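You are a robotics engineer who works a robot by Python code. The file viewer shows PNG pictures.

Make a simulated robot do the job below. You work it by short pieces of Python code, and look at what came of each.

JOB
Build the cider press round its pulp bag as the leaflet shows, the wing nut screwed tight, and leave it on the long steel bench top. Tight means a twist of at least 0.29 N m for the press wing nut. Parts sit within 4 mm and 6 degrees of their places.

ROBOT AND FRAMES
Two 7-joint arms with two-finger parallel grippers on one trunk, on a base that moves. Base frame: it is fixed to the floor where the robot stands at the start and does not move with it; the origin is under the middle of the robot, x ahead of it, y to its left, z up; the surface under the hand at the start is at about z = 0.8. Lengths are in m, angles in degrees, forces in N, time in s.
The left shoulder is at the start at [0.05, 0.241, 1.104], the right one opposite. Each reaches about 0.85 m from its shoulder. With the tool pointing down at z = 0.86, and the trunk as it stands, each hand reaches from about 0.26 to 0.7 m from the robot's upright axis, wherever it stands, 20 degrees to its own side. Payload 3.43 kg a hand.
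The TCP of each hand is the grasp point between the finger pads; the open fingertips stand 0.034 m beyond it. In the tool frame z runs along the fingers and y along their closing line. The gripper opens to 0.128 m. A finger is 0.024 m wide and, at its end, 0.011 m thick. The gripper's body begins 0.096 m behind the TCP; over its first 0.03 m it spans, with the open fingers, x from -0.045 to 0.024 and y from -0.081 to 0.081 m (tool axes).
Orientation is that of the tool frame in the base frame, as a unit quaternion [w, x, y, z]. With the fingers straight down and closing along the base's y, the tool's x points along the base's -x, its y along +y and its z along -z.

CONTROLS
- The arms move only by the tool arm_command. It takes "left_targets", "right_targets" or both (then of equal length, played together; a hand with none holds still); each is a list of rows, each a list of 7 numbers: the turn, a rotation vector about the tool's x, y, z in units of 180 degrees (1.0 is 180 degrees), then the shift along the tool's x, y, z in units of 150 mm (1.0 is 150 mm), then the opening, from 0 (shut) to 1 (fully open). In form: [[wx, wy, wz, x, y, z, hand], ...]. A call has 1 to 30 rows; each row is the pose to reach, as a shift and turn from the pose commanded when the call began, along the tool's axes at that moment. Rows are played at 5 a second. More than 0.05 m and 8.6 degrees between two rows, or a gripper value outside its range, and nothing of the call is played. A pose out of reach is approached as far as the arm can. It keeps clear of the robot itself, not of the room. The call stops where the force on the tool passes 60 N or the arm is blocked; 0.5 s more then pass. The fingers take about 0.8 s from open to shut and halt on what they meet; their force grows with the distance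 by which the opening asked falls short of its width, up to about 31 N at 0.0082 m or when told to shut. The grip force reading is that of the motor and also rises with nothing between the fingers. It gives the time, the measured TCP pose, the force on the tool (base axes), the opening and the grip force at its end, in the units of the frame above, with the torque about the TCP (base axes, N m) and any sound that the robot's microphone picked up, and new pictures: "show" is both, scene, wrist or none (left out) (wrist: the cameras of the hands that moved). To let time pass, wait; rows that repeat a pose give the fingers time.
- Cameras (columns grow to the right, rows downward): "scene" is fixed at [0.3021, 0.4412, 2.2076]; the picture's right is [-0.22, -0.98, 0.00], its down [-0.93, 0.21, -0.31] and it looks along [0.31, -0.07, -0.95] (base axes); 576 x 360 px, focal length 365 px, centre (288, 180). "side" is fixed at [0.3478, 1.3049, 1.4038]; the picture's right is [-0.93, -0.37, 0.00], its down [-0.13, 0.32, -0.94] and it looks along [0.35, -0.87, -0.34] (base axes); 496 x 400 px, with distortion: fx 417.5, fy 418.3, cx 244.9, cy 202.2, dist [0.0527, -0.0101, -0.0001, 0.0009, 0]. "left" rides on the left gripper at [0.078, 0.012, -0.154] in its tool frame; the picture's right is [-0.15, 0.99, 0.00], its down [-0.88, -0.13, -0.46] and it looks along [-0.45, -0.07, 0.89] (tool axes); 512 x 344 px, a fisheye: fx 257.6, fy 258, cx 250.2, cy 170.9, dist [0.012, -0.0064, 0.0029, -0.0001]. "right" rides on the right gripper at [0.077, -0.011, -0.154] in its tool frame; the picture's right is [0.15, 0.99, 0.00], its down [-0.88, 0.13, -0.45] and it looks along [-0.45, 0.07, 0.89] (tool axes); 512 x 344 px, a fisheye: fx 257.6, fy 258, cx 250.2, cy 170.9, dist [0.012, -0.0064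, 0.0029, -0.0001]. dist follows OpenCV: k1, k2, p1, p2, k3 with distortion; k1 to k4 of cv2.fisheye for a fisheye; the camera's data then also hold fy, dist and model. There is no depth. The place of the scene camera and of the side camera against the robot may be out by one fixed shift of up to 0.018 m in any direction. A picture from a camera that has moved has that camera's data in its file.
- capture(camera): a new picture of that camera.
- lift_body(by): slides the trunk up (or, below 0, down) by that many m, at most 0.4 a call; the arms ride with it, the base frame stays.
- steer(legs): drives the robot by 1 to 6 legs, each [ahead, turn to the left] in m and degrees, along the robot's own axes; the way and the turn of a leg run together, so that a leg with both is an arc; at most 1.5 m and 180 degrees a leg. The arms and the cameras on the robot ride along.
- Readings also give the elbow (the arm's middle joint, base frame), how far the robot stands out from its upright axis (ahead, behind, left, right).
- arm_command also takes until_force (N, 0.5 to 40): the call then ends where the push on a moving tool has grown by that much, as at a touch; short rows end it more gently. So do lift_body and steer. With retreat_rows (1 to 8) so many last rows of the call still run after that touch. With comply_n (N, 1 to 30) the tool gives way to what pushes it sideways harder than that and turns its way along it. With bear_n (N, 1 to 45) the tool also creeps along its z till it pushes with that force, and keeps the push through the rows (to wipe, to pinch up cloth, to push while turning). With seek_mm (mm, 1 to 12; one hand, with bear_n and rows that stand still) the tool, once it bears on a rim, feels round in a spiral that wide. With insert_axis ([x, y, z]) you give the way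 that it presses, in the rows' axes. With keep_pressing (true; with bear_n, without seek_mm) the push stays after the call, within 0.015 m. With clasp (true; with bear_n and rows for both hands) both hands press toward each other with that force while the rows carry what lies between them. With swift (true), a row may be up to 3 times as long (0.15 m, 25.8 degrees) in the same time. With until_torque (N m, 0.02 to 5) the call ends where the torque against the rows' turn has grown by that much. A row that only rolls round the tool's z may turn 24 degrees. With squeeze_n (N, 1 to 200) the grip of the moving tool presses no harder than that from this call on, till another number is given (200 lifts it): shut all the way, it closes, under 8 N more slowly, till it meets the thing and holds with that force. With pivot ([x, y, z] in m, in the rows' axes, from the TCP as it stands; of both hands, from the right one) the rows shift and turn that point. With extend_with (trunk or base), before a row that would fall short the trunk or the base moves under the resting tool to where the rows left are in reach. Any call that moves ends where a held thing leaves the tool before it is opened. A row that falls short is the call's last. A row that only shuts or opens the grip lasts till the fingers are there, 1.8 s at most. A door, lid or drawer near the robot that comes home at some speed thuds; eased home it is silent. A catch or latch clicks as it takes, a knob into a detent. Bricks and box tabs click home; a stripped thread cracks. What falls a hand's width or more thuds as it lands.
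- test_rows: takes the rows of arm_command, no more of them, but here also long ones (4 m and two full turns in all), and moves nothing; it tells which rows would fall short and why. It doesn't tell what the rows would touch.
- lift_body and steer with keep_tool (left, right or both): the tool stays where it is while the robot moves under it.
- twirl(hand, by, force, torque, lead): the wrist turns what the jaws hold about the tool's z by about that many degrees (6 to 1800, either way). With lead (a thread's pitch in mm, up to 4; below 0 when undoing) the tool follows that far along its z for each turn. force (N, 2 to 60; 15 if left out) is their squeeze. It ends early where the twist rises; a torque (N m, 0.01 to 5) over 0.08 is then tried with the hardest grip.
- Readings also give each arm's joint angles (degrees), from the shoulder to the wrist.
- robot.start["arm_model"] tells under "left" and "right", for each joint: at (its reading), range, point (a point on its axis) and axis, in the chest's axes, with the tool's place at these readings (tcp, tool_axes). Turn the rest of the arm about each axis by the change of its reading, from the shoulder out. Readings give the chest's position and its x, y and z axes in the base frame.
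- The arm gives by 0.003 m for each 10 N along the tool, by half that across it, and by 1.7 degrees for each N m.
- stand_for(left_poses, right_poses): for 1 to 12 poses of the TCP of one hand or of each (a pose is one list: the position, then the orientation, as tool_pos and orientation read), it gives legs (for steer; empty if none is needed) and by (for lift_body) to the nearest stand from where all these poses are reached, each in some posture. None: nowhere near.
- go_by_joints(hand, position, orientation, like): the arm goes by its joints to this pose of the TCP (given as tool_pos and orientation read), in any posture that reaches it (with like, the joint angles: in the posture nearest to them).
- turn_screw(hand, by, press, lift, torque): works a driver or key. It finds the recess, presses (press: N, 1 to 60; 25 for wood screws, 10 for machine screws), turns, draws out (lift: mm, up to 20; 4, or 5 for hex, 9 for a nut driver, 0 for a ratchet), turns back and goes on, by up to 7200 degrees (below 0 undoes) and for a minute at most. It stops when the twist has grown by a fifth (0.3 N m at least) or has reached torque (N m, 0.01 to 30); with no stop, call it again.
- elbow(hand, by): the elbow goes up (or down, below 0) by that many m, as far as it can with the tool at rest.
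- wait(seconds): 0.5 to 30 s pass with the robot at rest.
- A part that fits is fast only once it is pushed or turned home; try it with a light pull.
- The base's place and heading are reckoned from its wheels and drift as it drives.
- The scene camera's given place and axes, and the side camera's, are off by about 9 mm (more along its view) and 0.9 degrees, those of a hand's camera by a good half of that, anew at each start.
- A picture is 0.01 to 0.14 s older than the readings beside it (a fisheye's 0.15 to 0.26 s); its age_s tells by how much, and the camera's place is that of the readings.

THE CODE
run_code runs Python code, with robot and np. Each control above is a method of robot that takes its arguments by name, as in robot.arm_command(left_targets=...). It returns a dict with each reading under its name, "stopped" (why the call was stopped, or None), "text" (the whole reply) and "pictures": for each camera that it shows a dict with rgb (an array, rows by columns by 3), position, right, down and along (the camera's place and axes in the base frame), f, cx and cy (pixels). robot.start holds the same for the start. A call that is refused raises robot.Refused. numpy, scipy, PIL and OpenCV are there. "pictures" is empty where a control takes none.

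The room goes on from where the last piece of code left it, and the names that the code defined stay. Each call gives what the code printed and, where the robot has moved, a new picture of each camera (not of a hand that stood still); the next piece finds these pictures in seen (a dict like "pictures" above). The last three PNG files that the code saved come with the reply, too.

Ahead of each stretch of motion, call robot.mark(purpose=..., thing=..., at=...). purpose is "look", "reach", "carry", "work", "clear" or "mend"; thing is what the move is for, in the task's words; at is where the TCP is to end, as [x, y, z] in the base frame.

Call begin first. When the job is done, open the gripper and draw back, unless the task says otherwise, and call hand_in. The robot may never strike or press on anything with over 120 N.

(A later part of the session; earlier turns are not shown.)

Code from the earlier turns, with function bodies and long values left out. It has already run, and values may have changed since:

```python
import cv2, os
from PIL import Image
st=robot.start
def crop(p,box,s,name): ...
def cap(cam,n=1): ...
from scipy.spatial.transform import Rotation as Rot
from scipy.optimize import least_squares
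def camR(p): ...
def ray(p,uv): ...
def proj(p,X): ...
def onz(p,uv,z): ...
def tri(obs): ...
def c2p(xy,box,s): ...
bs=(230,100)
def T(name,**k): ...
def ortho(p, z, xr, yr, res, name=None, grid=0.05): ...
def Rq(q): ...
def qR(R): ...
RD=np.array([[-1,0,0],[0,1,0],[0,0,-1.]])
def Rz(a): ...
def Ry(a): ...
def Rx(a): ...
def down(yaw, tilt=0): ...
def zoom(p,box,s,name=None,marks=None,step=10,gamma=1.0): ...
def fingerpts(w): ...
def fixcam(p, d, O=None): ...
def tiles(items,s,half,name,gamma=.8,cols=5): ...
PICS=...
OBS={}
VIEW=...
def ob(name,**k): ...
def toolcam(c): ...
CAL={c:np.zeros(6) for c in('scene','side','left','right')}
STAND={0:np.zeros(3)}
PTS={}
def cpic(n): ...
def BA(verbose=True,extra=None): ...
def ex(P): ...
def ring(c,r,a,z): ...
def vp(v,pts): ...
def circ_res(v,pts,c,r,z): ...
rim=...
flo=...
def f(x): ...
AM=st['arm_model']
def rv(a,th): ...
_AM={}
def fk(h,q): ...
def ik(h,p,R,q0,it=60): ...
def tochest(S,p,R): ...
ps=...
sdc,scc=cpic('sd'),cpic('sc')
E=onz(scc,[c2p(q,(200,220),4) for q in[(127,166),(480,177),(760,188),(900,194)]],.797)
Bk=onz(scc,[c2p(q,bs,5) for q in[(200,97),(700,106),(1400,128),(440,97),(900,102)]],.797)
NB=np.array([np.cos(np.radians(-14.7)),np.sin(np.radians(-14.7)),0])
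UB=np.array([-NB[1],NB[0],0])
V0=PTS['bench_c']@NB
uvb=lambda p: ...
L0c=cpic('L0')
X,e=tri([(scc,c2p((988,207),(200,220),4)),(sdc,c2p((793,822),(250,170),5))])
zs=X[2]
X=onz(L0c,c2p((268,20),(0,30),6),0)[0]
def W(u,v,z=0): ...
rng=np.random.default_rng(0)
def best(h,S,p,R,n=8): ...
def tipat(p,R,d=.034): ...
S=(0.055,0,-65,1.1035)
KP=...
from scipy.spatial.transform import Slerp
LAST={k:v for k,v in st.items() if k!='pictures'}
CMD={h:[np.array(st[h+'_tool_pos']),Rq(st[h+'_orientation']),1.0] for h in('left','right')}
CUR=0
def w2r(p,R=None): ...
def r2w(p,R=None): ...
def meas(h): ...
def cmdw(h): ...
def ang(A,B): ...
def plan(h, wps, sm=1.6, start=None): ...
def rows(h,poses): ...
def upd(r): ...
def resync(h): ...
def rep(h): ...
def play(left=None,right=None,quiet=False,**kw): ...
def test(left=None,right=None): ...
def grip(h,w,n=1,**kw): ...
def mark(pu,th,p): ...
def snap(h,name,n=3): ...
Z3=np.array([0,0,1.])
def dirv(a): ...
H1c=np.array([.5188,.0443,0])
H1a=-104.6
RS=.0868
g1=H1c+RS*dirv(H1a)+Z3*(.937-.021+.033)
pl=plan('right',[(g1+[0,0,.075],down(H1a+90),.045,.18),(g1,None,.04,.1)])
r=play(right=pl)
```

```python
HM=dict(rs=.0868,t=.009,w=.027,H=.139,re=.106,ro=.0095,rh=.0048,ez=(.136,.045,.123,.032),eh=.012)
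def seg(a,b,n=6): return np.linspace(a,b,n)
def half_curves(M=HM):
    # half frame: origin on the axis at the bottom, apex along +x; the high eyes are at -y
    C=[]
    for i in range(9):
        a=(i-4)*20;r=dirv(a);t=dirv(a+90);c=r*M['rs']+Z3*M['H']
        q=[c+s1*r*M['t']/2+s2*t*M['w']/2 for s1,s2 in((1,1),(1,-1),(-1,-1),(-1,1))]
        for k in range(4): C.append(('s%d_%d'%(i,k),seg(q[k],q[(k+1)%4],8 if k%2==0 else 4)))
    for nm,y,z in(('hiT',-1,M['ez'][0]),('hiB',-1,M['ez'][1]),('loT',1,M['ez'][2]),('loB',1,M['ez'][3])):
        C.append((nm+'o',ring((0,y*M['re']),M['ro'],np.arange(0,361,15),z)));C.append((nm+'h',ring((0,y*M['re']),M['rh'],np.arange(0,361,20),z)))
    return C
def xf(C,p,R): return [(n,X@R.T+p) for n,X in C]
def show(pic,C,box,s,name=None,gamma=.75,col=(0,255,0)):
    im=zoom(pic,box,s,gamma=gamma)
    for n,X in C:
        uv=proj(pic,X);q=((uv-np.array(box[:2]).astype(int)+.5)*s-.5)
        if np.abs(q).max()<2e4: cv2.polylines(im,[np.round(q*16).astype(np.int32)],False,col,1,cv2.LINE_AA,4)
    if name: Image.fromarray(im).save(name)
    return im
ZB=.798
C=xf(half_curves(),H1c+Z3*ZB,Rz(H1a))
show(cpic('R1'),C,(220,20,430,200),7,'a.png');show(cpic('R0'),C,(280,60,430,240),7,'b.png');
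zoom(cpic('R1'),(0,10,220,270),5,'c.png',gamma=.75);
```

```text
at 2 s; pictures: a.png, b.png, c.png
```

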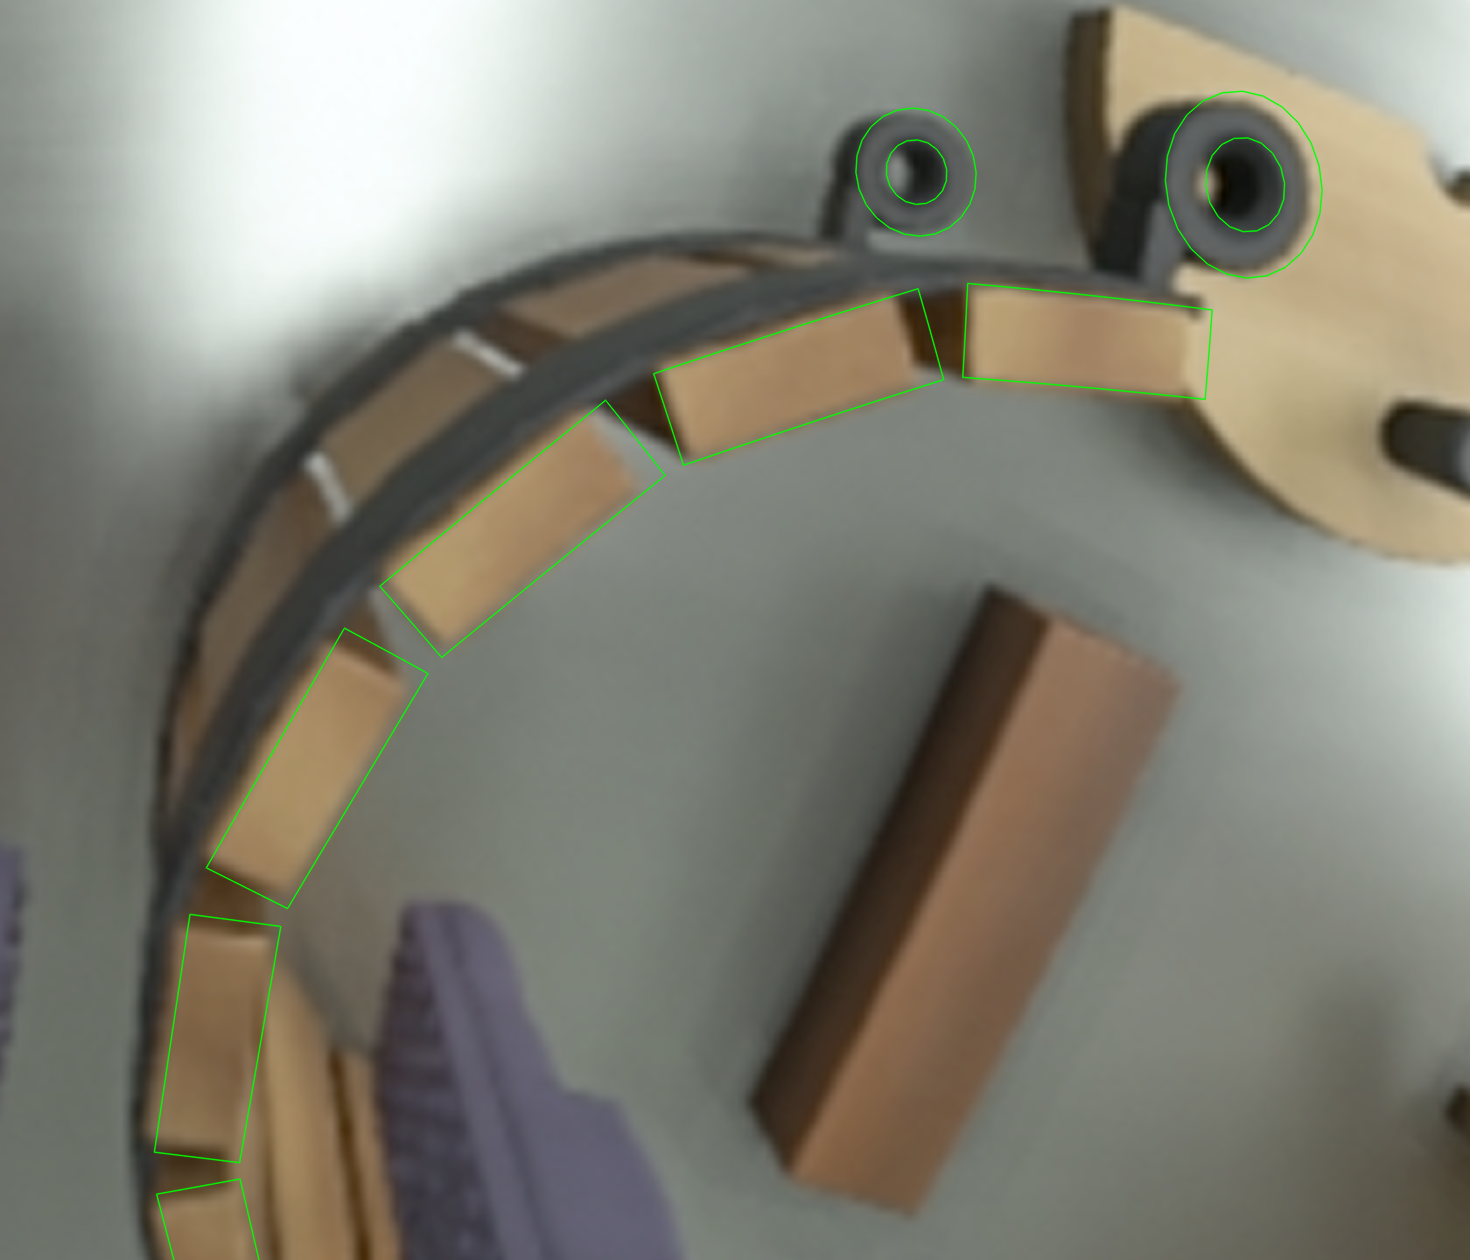

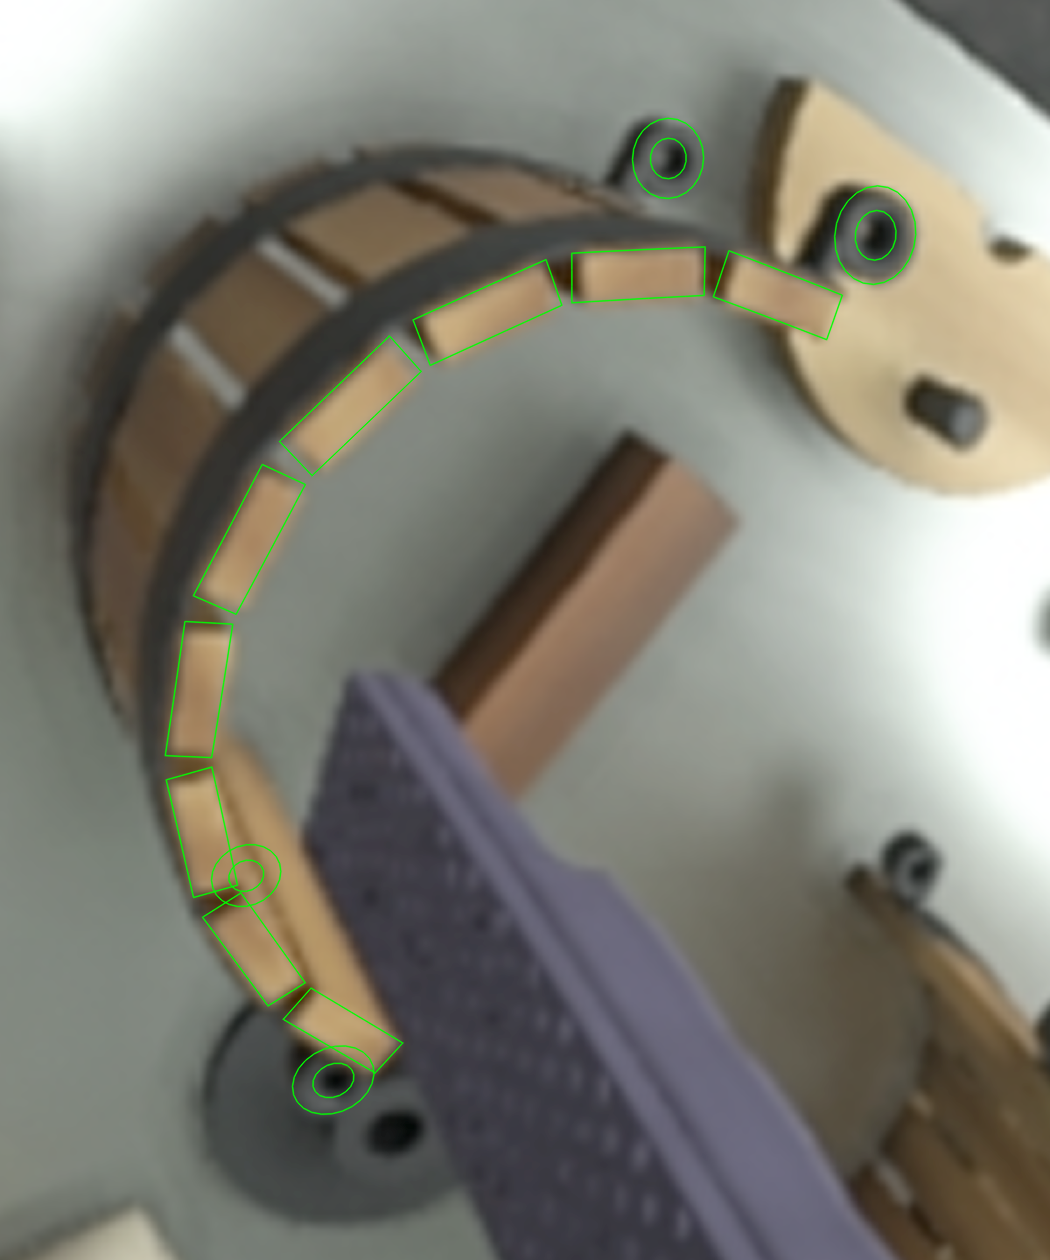

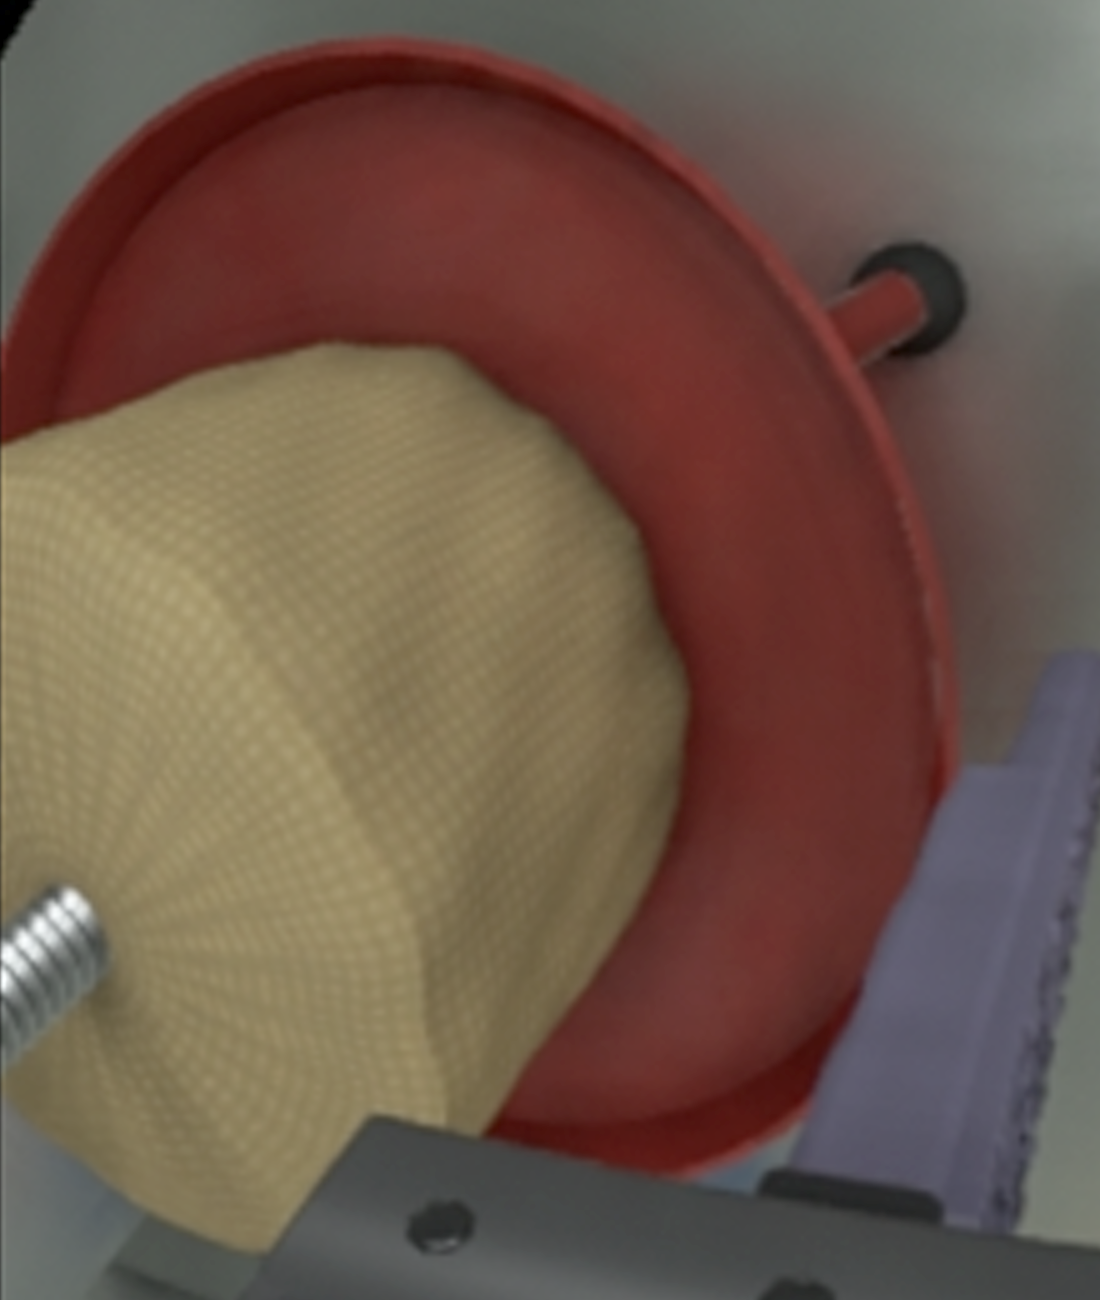

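```python
VIEW.update(R1a=('R1',(220,20),7),R1c=('R1',(0,10),5),R0b=('R0',(280,60),7))
for i,q in enumerate([(1079,350),(790,380),(511,528),(311,776),(215,1040)]): ob('sR%d'%i,R1a=q)
ob('eR_nt',R1a=(1238,187));ob('eR_nl',R1a=(912,173));ob('p1_cA',R1a=(1115,6));ob('b1_a',R1a=(1055,613));ob('b1_b',R1a=(1183,682))
ob('disc_hub',R0b=(390,1138));ob('eR_ft',R0b=(332,1078));OBS['rod_top'].pop('sd');OBS['rod_base'].pop('sd')
ob('foot1',R1c=(908,298),L6=(408,486),sct=(200,917))
PTS.pop('eR_fl',None)
BA(False,extra=ex)
for c in CAL: print(c,CAL[c])
print(PICS['R0']['d'],PICS['R1']['d'])
rim['R1c']=[(5,340),(90,180),(230,70),(390,36),(560,75),(720,185),(850,345),(930,540),(961,720),(680,1172),(790,1122)]
flo['R1c']=[(60,400),(130,225),(270,118),(430,84),(580,120),(850,1000),(760,1090),(620,1125)]
o=least_squares(lambda x:np.concatenate([circ_res(v,l,x[:2],x[2],x[3])*(1 if v[0]=='R' else .5) for v,l in rim.items()]+[circ_res(v,l,x[:2],x[4],x[5]) for v,l in flo.items()]),[.48,-.228,.14,.88,.13,.86]);print('tray',o.x,o.fun.round(1))
C0=np.r_[o.x[:2],0];ZF=o.x[5]
print(PTS['rod_base'],PTS['foot1'])
S=np.array([PTS['sR%d'%i] for i in range(9)])
o=least_squares(lambda x:(ring(x[:2],x[2],x[3]+20*(np.arange(9)-4),0)[:,:2]-S[:,:2]).ravel(),[.52,.05,.09,-102]);print(o.x,np.abs(o.fun).max(),S[:,2].mean(),PTS['eR_nt'],PTS['eR_ft'],PTS['eR_nl'],PTS['disc_hub'])
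mark('reach','basket half',g1)
grip('right',0)
snap('right','R2');
```

```text
scene [-0.0005 -0.0051  0.0081 -0.0104  0.0015  0.0056]
side [-0.004   0.0021 -0.006   0.0001  0.0103  0.0039]
left [-0.0041 -0.0041  0.0038 -0.0047 -0.0078 -0.002 ]
right [ 0.0014 -0.0042  0.0011  0.0013 -0.0007  0.0079]
[-0.0002 -0.0002  0.0003  0.0007 -0.0004 -0.0004] [ 0.0002 -0.0001 -0.0002 -0.0001  0.0003  0.0002]
tray [ 0.48   -0.2296  0.1373  0.8827  0.1284  0.8669] [ 0.3  1.2 -0.1 -1.3  0.  -0.2  0.2  0.5 -0.1 -0.6 -0.   0.8  0.6 -0.4 -0.3  0.1 -0.  -0.4 -0.2 -0.1  0.2  0.2  0.1  0.1  0.2 -0.1  0.1 -0.2  1.1  1.7  0.5
  0.2  0.5  0.6  0.6  0.4  0.1 -0.1  0.3 -0.6 -0.5 -1.3 -1.3 -0.2 -1.7 -0.8 -0.1 -0.8 -0.7  0.1  0.6 -0.4 -0.5  0.   0.2 -0.9  1.2 -0.   0.3  0.3  0.3  2.1
  0.1]
[ 0.4806 -0.2303  0.9708] [ 0.4276 -0.1109  0.8026]
[   0.5191    0.0441    0.0868 -104.5622] 0.00048091127836765585 0.9364542525649985 [0.4164 0.0712 0.9332] [0.6208 0.0165 0.9208] [0.4166 0.0709 0.8421] [0.7047 0.0878 0.8255]
STOP None ['left_mean force: [-0.07, 0.22, 0.06]', 'right_mean force: [-0.26, -0.18, 0.25]', "right joints allow a turn about the tool's z of: [300.0, -70.0]"]
right t 3.0 p [ 0.4965 -0.0416  0.949 ] err mm [-0.4 -1.9 -0. ] deg [0.1 0.1 0.2] F [-0.5, -0.4, -0.1] T [-0.01, 0.04, 0.05] w 0.0124 gf 31.6 
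   q [103.0, 15.0, -94.2, 78.9, -77.4, 91.5, -101.9] elbow [ 0.3437 -0.3034  1.1728]
at 3 s; pictures: scene, right, side
```

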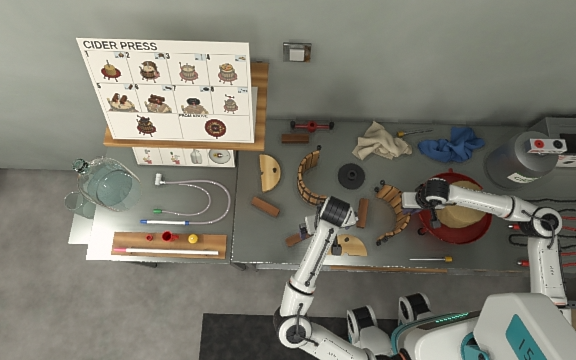

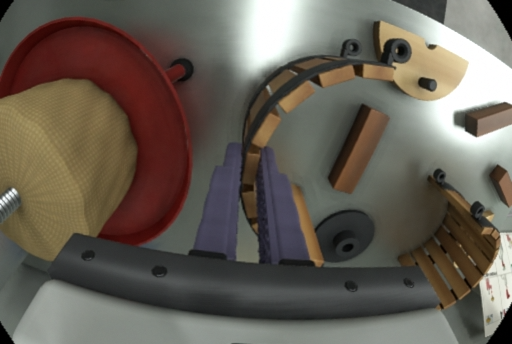

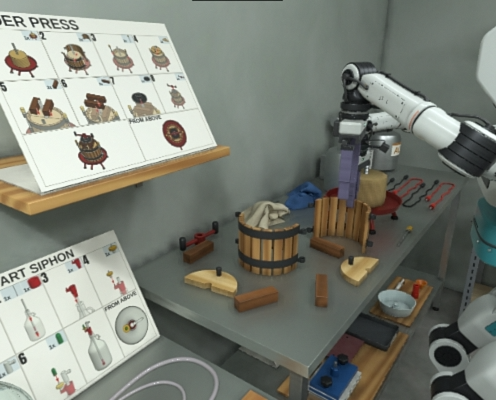

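```python
from scipy.ndimage import map_coordinates, gaussian_filter
def gmask(pic):
    a=pic['rgb'].astype(int);m=((a[...,2]-a[...,1]>7)&(a[...,2]>a[...,0])).astype(np.uint8)
    m=cv2.morphologyEx(m,cv2.MORPH_OPEN,np.ones((3,3)));m=cv2.dilate(m,np.ones((5,5)))
    if pic.get('model')=='fisheye':
        if 'gm' not in pic: pass
        xs=np.arange(512)
        lineR=np.interp(xs,[0,50,72,160,260,360,425,440,511],[344,262,228,248,261,264,262,300,344])
        lineL=np.interp(xs,[0,62,75,150,250,350,440,470,511],[344,300,260,264,262,248,222,262,344])
        line=lineL if pic.get('hand')=='left' else lineR
        m[np.arange(344)[:,None]>line[None,:]-2]=1
    else: m[:]=0
    return m
def hp(n):
    p=cpic(n);p['hand']=PICS[n]['cam'];return p
def edges(pic,C,rad,thr=5,mask=None):
    im=pic.setdefault('_f',gaussian_filter(np.sqrt(pic['rgb']/255.)*255,(.5,.5,0)));out=[]
    mk=gmask(pic) if mask is None else mask
    s=np.arange(-rad,rad+.01,.25)
    for ci,(n,X) in enumerate(C):
        uv=proj(pic,X);mid=(uv[1:]+uv[:-1])/2;t=uv[1:]-uv[:-1];t/=np.linalg.norm(t,axis=1,keepdims=True)+1e-9;nr=np.c_[-t[:,1],t[:,0]]
        for k in range(len(mid)):
            u,v=mid[k]
            if not(3<u<im.shape[1]-4 and 3<v<im.shape[0]-4) or mk[int(v),int(u)]: continue
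            prof=0
            for dt in(-.7,0,.7):
                q=mid[k]+dt*t[k]+s[:,None]*nr[k]
                prof=prof+np.stack([map_coordinates(im[...,c],[q[:,1],q[:,0]],order=1)-0 for c in range(3)],1)/3
            g=np.linalg.norm(gaussian_filter(prof,(2,0),order=(1,0),mode='nearest'),axis=1)*4
            gw=g*np.exp(-(s/(1.3*rad))**2);pk=[j for j in range(1,len(s)-1) if g[j]>=g[j-1] and g[j]>g[j+1] and g[j]>thr]
            if not pk: continue
            j=max(pk,key=lambda j:gw[j]);d=s[j]+.25*.5*(g[j-1]-g[j+1])/(g[j-1]-2*g[j]+g[j+1])
            out.append((ci,k,mid[k]+d*nr[k],nr[k],min(1,g[j]/20)))
    return out
def efit(model,x0,pics,rads=(4,2.5,1.8,1.8),prior=None,thr=5,extra=None,quiet=False):
    # model(x,i,pic)-> curves in the world; prior: sigmas about x0
    x0=np.array(x0,float);x=x0.copy()
    for rad in rads:
        E=[edges(p,model(x,i,p),rad,thr) for i,p in enumerate(pics)]
        def res(x):
            r=[]
            for i,p in enumerate(pics):
                if not E[i]: continue
                C=model(x,i,p);A=np.array([C[e[0]][1][e[1]] for e in E[i]]);B=np.array([C[e[0]][1][e[1]+1] for e in E[i]])
                d=(((proj(p,A)+proj(p,B))/2-np.array([e[2] for e in E[i]]))*np.array([e[3] for e in E[i]])).sum(1)/.5
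                r.append(np.sign(d)*np.sqrt(np.log1p(d*d))*np.array([e[4] for e in E[i]]))
            if prior is not None: r.append((x-x0)/np.array(prior))
            if extra: r.append(extra(x))
            return np.concatenate(r)
        o=least_squares(res,x,x_scale=np.array(prior) if prior is not None else 1.,diff_step=None);x=o.x
    if not quiet: print('edges',[len(e) for e in E],'rms',np.sqrt(np.mean(o.fun**2)).round(2),'x',x,'sig',np.sqrt(np.diag(np.linalg.pinv(o.jac.T@o.jac))))
    return x
def pose6(x): return np.array(x[:3]),Rot.from_rotvec([x[3],x[4],0],degrees=True).as_matrix()@Rz(x[5])
def halfsel(C,pic,eyes=('hiT','hiB','loT')):
    o=[]
    for n,X in C:
        if n[0]=='s':
            c=X.mean(0);t=X[-1]-X[0];nrm=np.cross(t,Z3);nrm/=np.linalg.norm(nrm)
            o.append((n,X))
        elif n[:3] in eyes: o.append((n,X))
    return o
def mdl(x,i,p):
    M=dict(HM,rs=x[6],t=x[7],w=x[8],re=x[9],ro=x[10],rh=x[11],ez=(x[12],x[13],x[14],.032))
    return halfsel(xf(half_curves(M),*pose6(x)),p,[('hiT','hiB','loT'),('hiT','hiB'),('hiT','hiB')][i])
x=efit(mdl,[.5191,.0441,.7975,0,0,-104.56,.0868,.009,.0245,.106,.009,.0045,.1357,.0446,.1233],[hp('R0'),hp('R1'),hp('L0')],rads=(2,1.8,1.8),prior=[.002]*3+[.01,.01,1]+[.001]*9)
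HM.update(rs=x[6],t=x[7],w=x[8],re=x[9],ro=x[10],rh=x[11],ez=(x[12],x[13],x[14],x[14]-x[12]+x[13]));xH1=x[:6].copy();HC=half_curves(HM)
def fithalf(x0,pics,eyes=('hiT','hiB'),tilt=2,rads=(4,3,2,1.8)):
    return efit(lambda x,i,p:halfsel(xf(HC,*pose6(x)),p,eyes),x0,pics,rads=rads,prior=[.004]*3+[tilt,tilt,3])
x2=fithalf(xH1+[0,0,0,0,0,-2],[hp('R2')])
show(hp('R2'),xf(HC,*pose6(x2)),(220,20,430,270),5,'a.png');
```

```text
edges [305, 231, 264] rms 0.65 x [   0.5189    0.0442    0.7981    0.0001   -0.001  -104.6915    0.0869    0.0097    0.0247    0.106     0.0089    0.0041    0.1358    0.0449    0.1232] sig [0.0001 0.0001 0.0001 0.01   0.0099 0.0425 0.0001 0.0001 0.0001 0.0001 0.0001 0.0001 0.0002 0.0003 0.0004]
edges [204] rms 0.72 x [   0.5206    0.0446    0.7992    0.2719    0.1281 -106.1295] sig [0.0002 0.0003 0.0002 0.1263 0.0966 0.0698]
at 3 s; pictures: a.png
```

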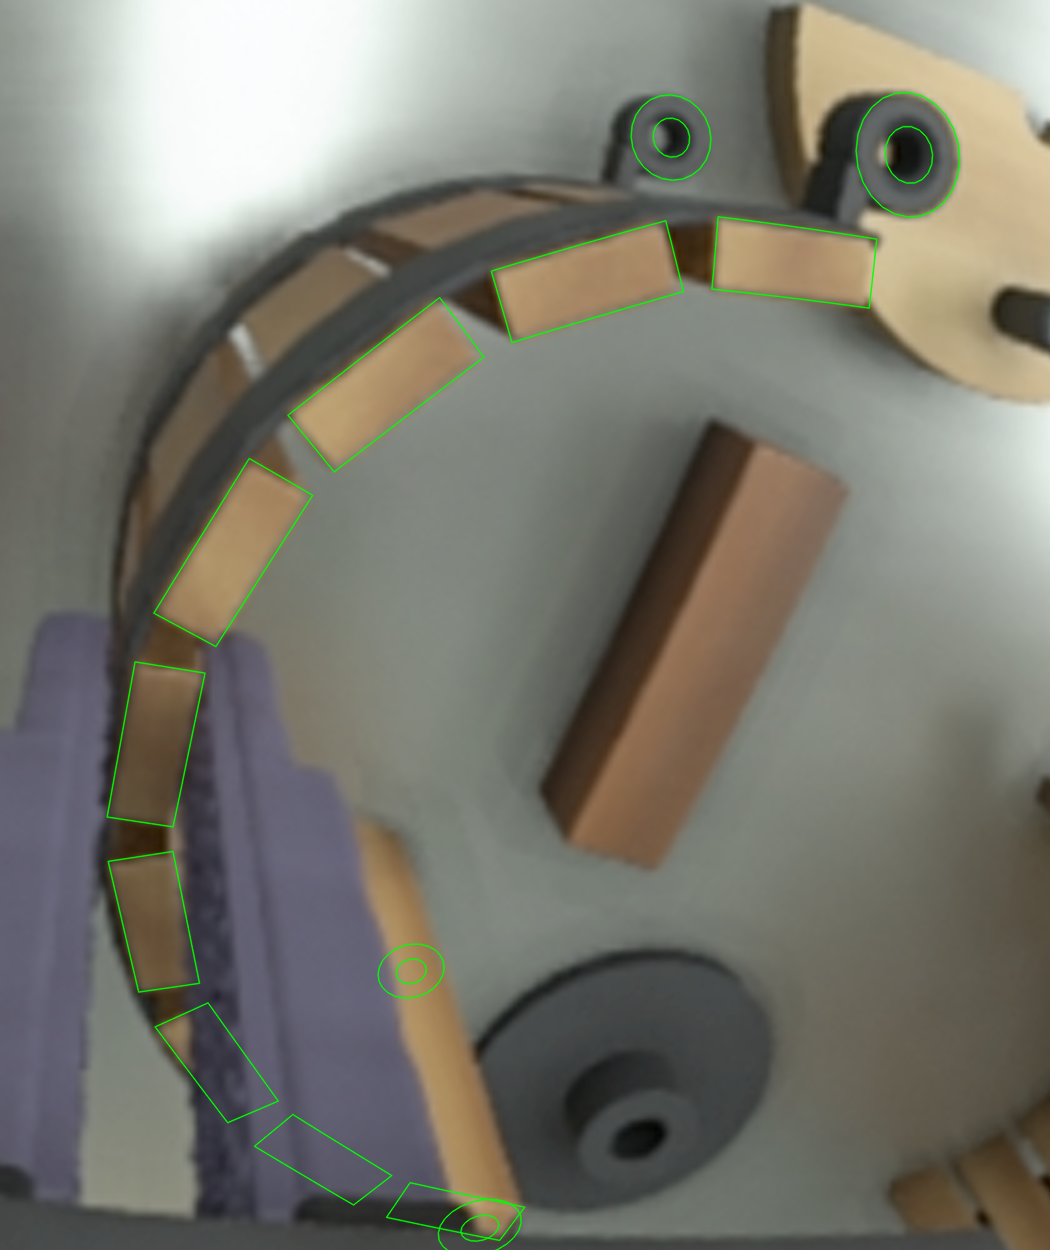

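```python
def rel(h,p,R):  # object pose in the commanded tool frame
    pc,Rc=cmdw(h);return Rc.T@(np.array(p)-pc),Rc.T@R
def toolfor(G,p,R):
    Rt=R@G[1].T;return np.array(p)-Rt@G[0],Rt
G=rel('right',np.r_[x2[:2],ZB],Rz(x2[5]))
SP=-21.4
def hw(c,z,a,v=.2,w=40): return toolfor(G,(c[0],c[1],z),Rz(a))+(None,v,w)
pl=plan('right',[hw(x2[:2],.855,x2[5],.12),hw((.475,-.005),.905,-135),hw((.41,-.10),.905,-172),hw((.41,-.18),.905,-196),hw(C0+.03*dirv(SP+180),.897,SP-180,.1)])
HP=np.vstack([X for n,X in HC])
for p,R,g in pl:
    c=p+R@G[0];X=HP@(R@G[1]).T+c;print(p.round(3),'bottom',c[2].round(3),'min r',np.linalg.norm(X[:,:2]-C0[:2],axis=1).min().round(3))
test(right=pl)
```

```text
[ 0.497 -0.04   0.957] bottom 0.806 min r 0.185
[ 0.497 -0.04   0.978] bottom 0.827 min r 0.185
[ 0.494 -0.041  1.   ] bottom 0.849 min r 0.183
[ 0.478 -0.046  1.017] bottom 0.866 min r 0.174
[ 0.455 -0.054  1.031] bottom 0.88 min r 0.16
[ 0.432 -0.061  1.045] bottom 0.894 min r 0.145
[ 0.41  -0.07   1.054] bottom 0.903 min r 0.128
[ 0.39  -0.079  1.056] bottom 0.905 min r 0.111
[ 0.371 -0.089  1.056] bottom 0.905 min r 0.08
[ 0.351 -0.099  1.056] bottom 0.905 min r 0.053
[ 0.333 -0.109  1.056] bottom 0.905 min r 0.045
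[ 0.324 -0.121  1.056] bottom 0.905 min r 0.054
[ 0.325 -0.135  1.056] bottom 0.905 min r 0.069
[ 0.326 -0.15   1.056] bottom 0.905 min r 0.09
[ 0.335 -0.163  1.054] bottom 0.903 min r 0.095
[ 0.351 -0.174  1.051] bottom 0.9 min r 0.09
[ 0.365 -0.184  1.049] bottom 0.898 min r 0.089
[ 0.37  -0.187  1.048] bottom 0.897 min r 0.089
18 rows: every row is in reach
at 3 s; pictures: scene, side
```

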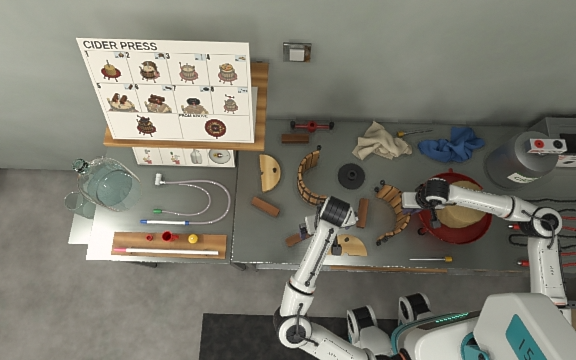

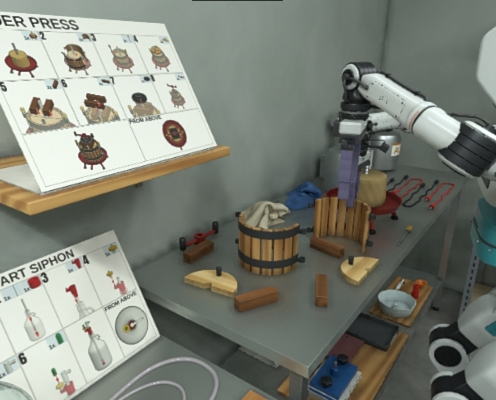

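```python
pl=plan('right',[hw(x2[:2],.86,x2[5],.14),hw((.49,0.0),.96,-128),hw((.45,-.07),1.0,-158),hw((.432,-.16),1.0,-188),hw(C0+.04*dirv(SP+180),.99,SP-180),hw(C0+.022*dirv(SP+180),.897,SP-180,.12)])
ok=True
for p,R,g in pl:
    c=p+R@G[0];X=HP@(R@G[1]).T+c;mr=np.linalg.norm(X[:,:2]-C0[:2],axis=1).min();print(p.round(3),'bottom',c[2].round(3),'min r',mr.round(3))
    ok&=(mr>.083 or (c[2]>.988 and mr>.03))
r=test(right=pl)
if ok and 'every row' in r['text']:
    mark('carry','basket half',pl[-1][0]);play(right=pl);snap('right','R3');snap('left','L3')
```

```text
[ 0.497 -0.04   0.958] bottom 0.807 min r 0.185
[ 0.497 -0.04   0.983] bottom 0.832 min r 0.185
[ 0.493 -0.042  1.011] bottom 0.86 min r 0.182
[ 0.477 -0.049  1.043] bottom 0.892 min r 0.171
[ 0.457 -0.059  1.077] bottom 0.926 min r 0.155
[ 0.438 -0.069  1.105] bottom 0.954 min r 0.138
[ 0.419 -0.078  1.121] bottom 0.97 min r 0.121
[ 0.401 -0.087  1.132] bottom 0.981 min r 0.103
[ 0.383 -0.096  1.142] bottom 0.991 min r 0.079
[ 0.369 -0.106  1.15 ] bottom 0.999 min r 0.047
[ 0.361 -0.118  1.151] bottom 1.0 min r 0.021
[ 0.355 -0.13   1.151] bottom 1.0 min r 0.021
[ 0.349 -0.142  1.151] bottom 1.0 min r 0.046
[ 0.35  -0.158  1.148] bottom 0.997 min r 0.068
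[ 0.358 -0.176  1.141] bottom 0.99 min r 0.085
[ 0.364 -0.185  1.123] bottom 0.972 min r 0.091
[ 0.368 -0.187  1.1  ] bottom 0.949 min r 0.09
[ 0.373 -0.188  1.076] bottom 0.925 min r 0.088
[ 0.376 -0.19   1.056] bottom 0.905 min r 0.087
[ 0.378 -0.19   1.048] bottom 0.897 min r 0.086
20 rows: every row is in reach
at 3 s; pictures: scene, side
```

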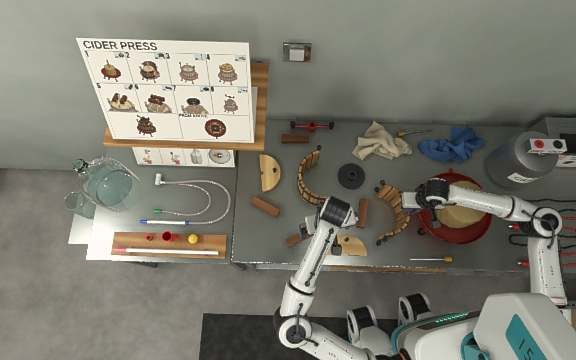

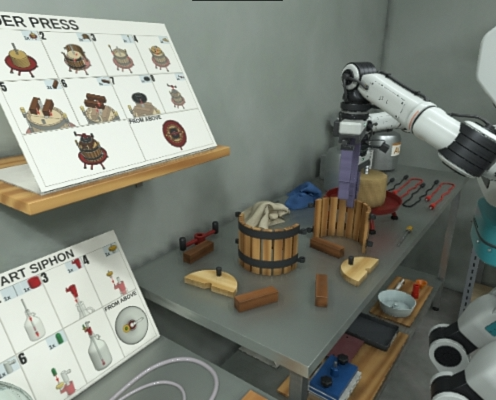

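```python
pl=plan('right',[hw(x2[:2],.86,x2[5],.14),hw((.482,0.0),.97,-128),hw((.425,-.075),1.003,-158),hw((.412,-.16),1.0,-188),hw(C0+.04*dirv(SP+180),.985,SP-180),hw(C0+.022*dirv(SP+180),.897,SP-180,.12)])
ok=True
for p,R,g in pl:
    c=p+R@G[0];X=HP@(R@G[1]).T+c;mr=np.linalg.norm(X[:,:2]-C0[:2],axis=1).min();print(p.round(3),'bottom',c[2].round(3),'min r',mr.round(3))
    ok&=(mr>.083 or (c[2]>.988 and mr>.03))
r=test(right=pl)
if ok and 'every row' in r['text']:
    mark('carry','basket half',pl[-1][0]);play(right=pl);snap('right','R3');snap('left','L3')
```

```text
[ 0.497 -0.04   0.958] bottom 0.807 min r 0.185
[ 0.497 -0.04   0.981] bottom 0.83 min r 0.185
[ 0.494 -0.041  1.008] bottom 0.857 min r 0.183
[ 0.48  -0.047  1.038] bottom 0.887 min r 0.174
[ 0.46  -0.056  1.07 ] bottom 0.919 min r 0.16
[ 0.441 -0.064  1.101] bottom 0.95 min r 0.146
[ 0.42  -0.073  1.123] bottom 0.972 min r 0.131
[ 0.399 -0.083  1.133] bottom 0.982 min r 0.113
[ 0.378 -0.093  1.141] bottom 0.99 min r 0.093
[ 0.357 -0.103  1.149] bottom 0.998 min r 0.062
[ 0.343 -0.113  1.153] bottom 1.002 min r 0.041
[ 0.337 -0.123  1.153] bottom 1.002 min r 0.033
[ 0.332 -0.133  1.152] bottom 1.001 min r 0.045
[ 0.329 -0.144  1.151] bottom 1.0 min r 0.067
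[ 0.336 -0.159  1.146] bottom 0.995 min r 0.082
[ 0.354 -0.176  1.137] bottom 0.986 min r 0.088
[ 0.364 -0.185  1.12 ] bottom 0.969 min r 0.091
[ 0.368 -0.187  1.097] bottom 0.946 min r 0.09
[ 0.373 -0.188  1.075] bottom 0.924 min r 0.088
[ 0.376 -0.19   1.055] bottom 0.904 min r 0.087
[ 0.378 -0.19   1.048] bottom 0.897 min r 0.086
21 rows: every row is in reach
STOP None ["right joints allow a turn about the tool's z of: [200.0, -170.0]"]
right t 7.6 p [ 0.3766 -0.1923  1.048 ] err mm [-1.2 -2.1  0. ] deg [ 0.2 -0.1  0.1] F [-0.6, -0.1, -3.3] T [0.01, 0.15, -0.03] w 0.0124 gf 31.3 
   q [134.3, 45.4, -108.9, 111.6, -57.0, 92.3, -8.6] elbow [ 0.22   -0.4465  1.2598]
at 8 s; pictures: scene, right, side
```

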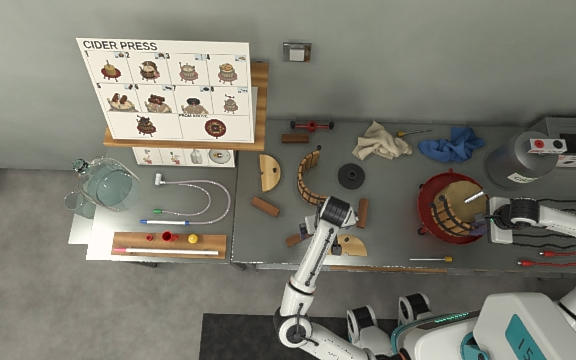

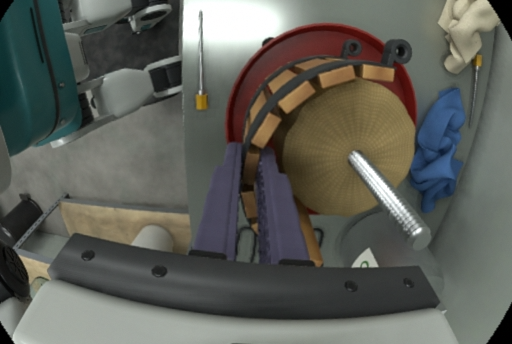

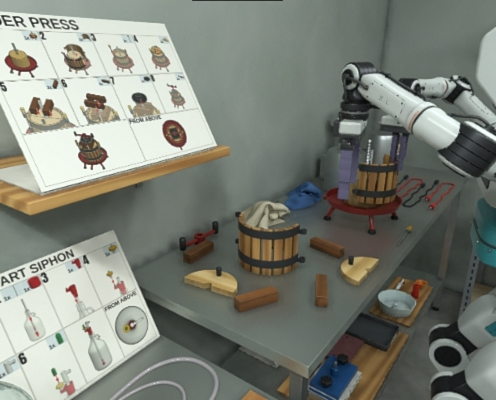

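```python
pc,Rc=meas('right');c=pc+Rc@G[0]
x3=fithalf(np.r_[c,0,0,SP-180],[hp('R3')])
print('expected by cmd',cmdw('right')[0]+cmdw('right')[1]@G[0])
def vline(pic,c,r,z0,z1,n=12):
    d=np.array(c)[:2]-pic['position'][:2];D=np.linalg.norm(d);d/=D;t=np.array([-d[1],d[0]]);s=r/D
    return [np.c_[np.tile(np.array(c)[:2]+sg*r*np.sqrt(1-s*s)*t-r*s*d,(n,1)),np.linspace(z0,z1,n)] for sg in(1,-1)]
def tray_curves(pic,c,rr=.1373,zr=.8827,rf=.1284,zf=.8669,rod=.009,zt=1.10,zb=.972):
    l=vline(pic,c,rod,zb,zt)
    return [('rim',ring(c,rr,np.arange(0,361,3),zr)),('floor',ring(c,rf,np.arange(0,361,3),zf)),('rodl',l[0]),('rodr',l[1]),('rodtop',ring(c,rod,np.arange(0,361,20),zt)),('rodbase',ring(c,rod,np.arange(0,361,20),zb))]
show(hp('R3'),xf(HC,*pose6(x3))+tray_curves(hp('R3'),C0),(190,0,490,270),5,'a.png');
zoom(hp('R3'),(0,0,220,300),4,'b.png',gamma=.7);
show(hp('L3'),xf(HC,*pose6(x3))+tray_curves(hp('L3'),C0),(0,50,130,250),6,'c.png');
```

```text
edges [195] rms 0.63 x [   0.4585   -0.2245    0.8981    0.4781    0.0828 -201.8277] sig [0.0003 0.0002 0.0002 0.1049 0.1103 0.0691]
expected by cmd [ 0.4595 -0.2215  0.897 ]
at 8 s; pictures: a.png, b.png, c.png
```

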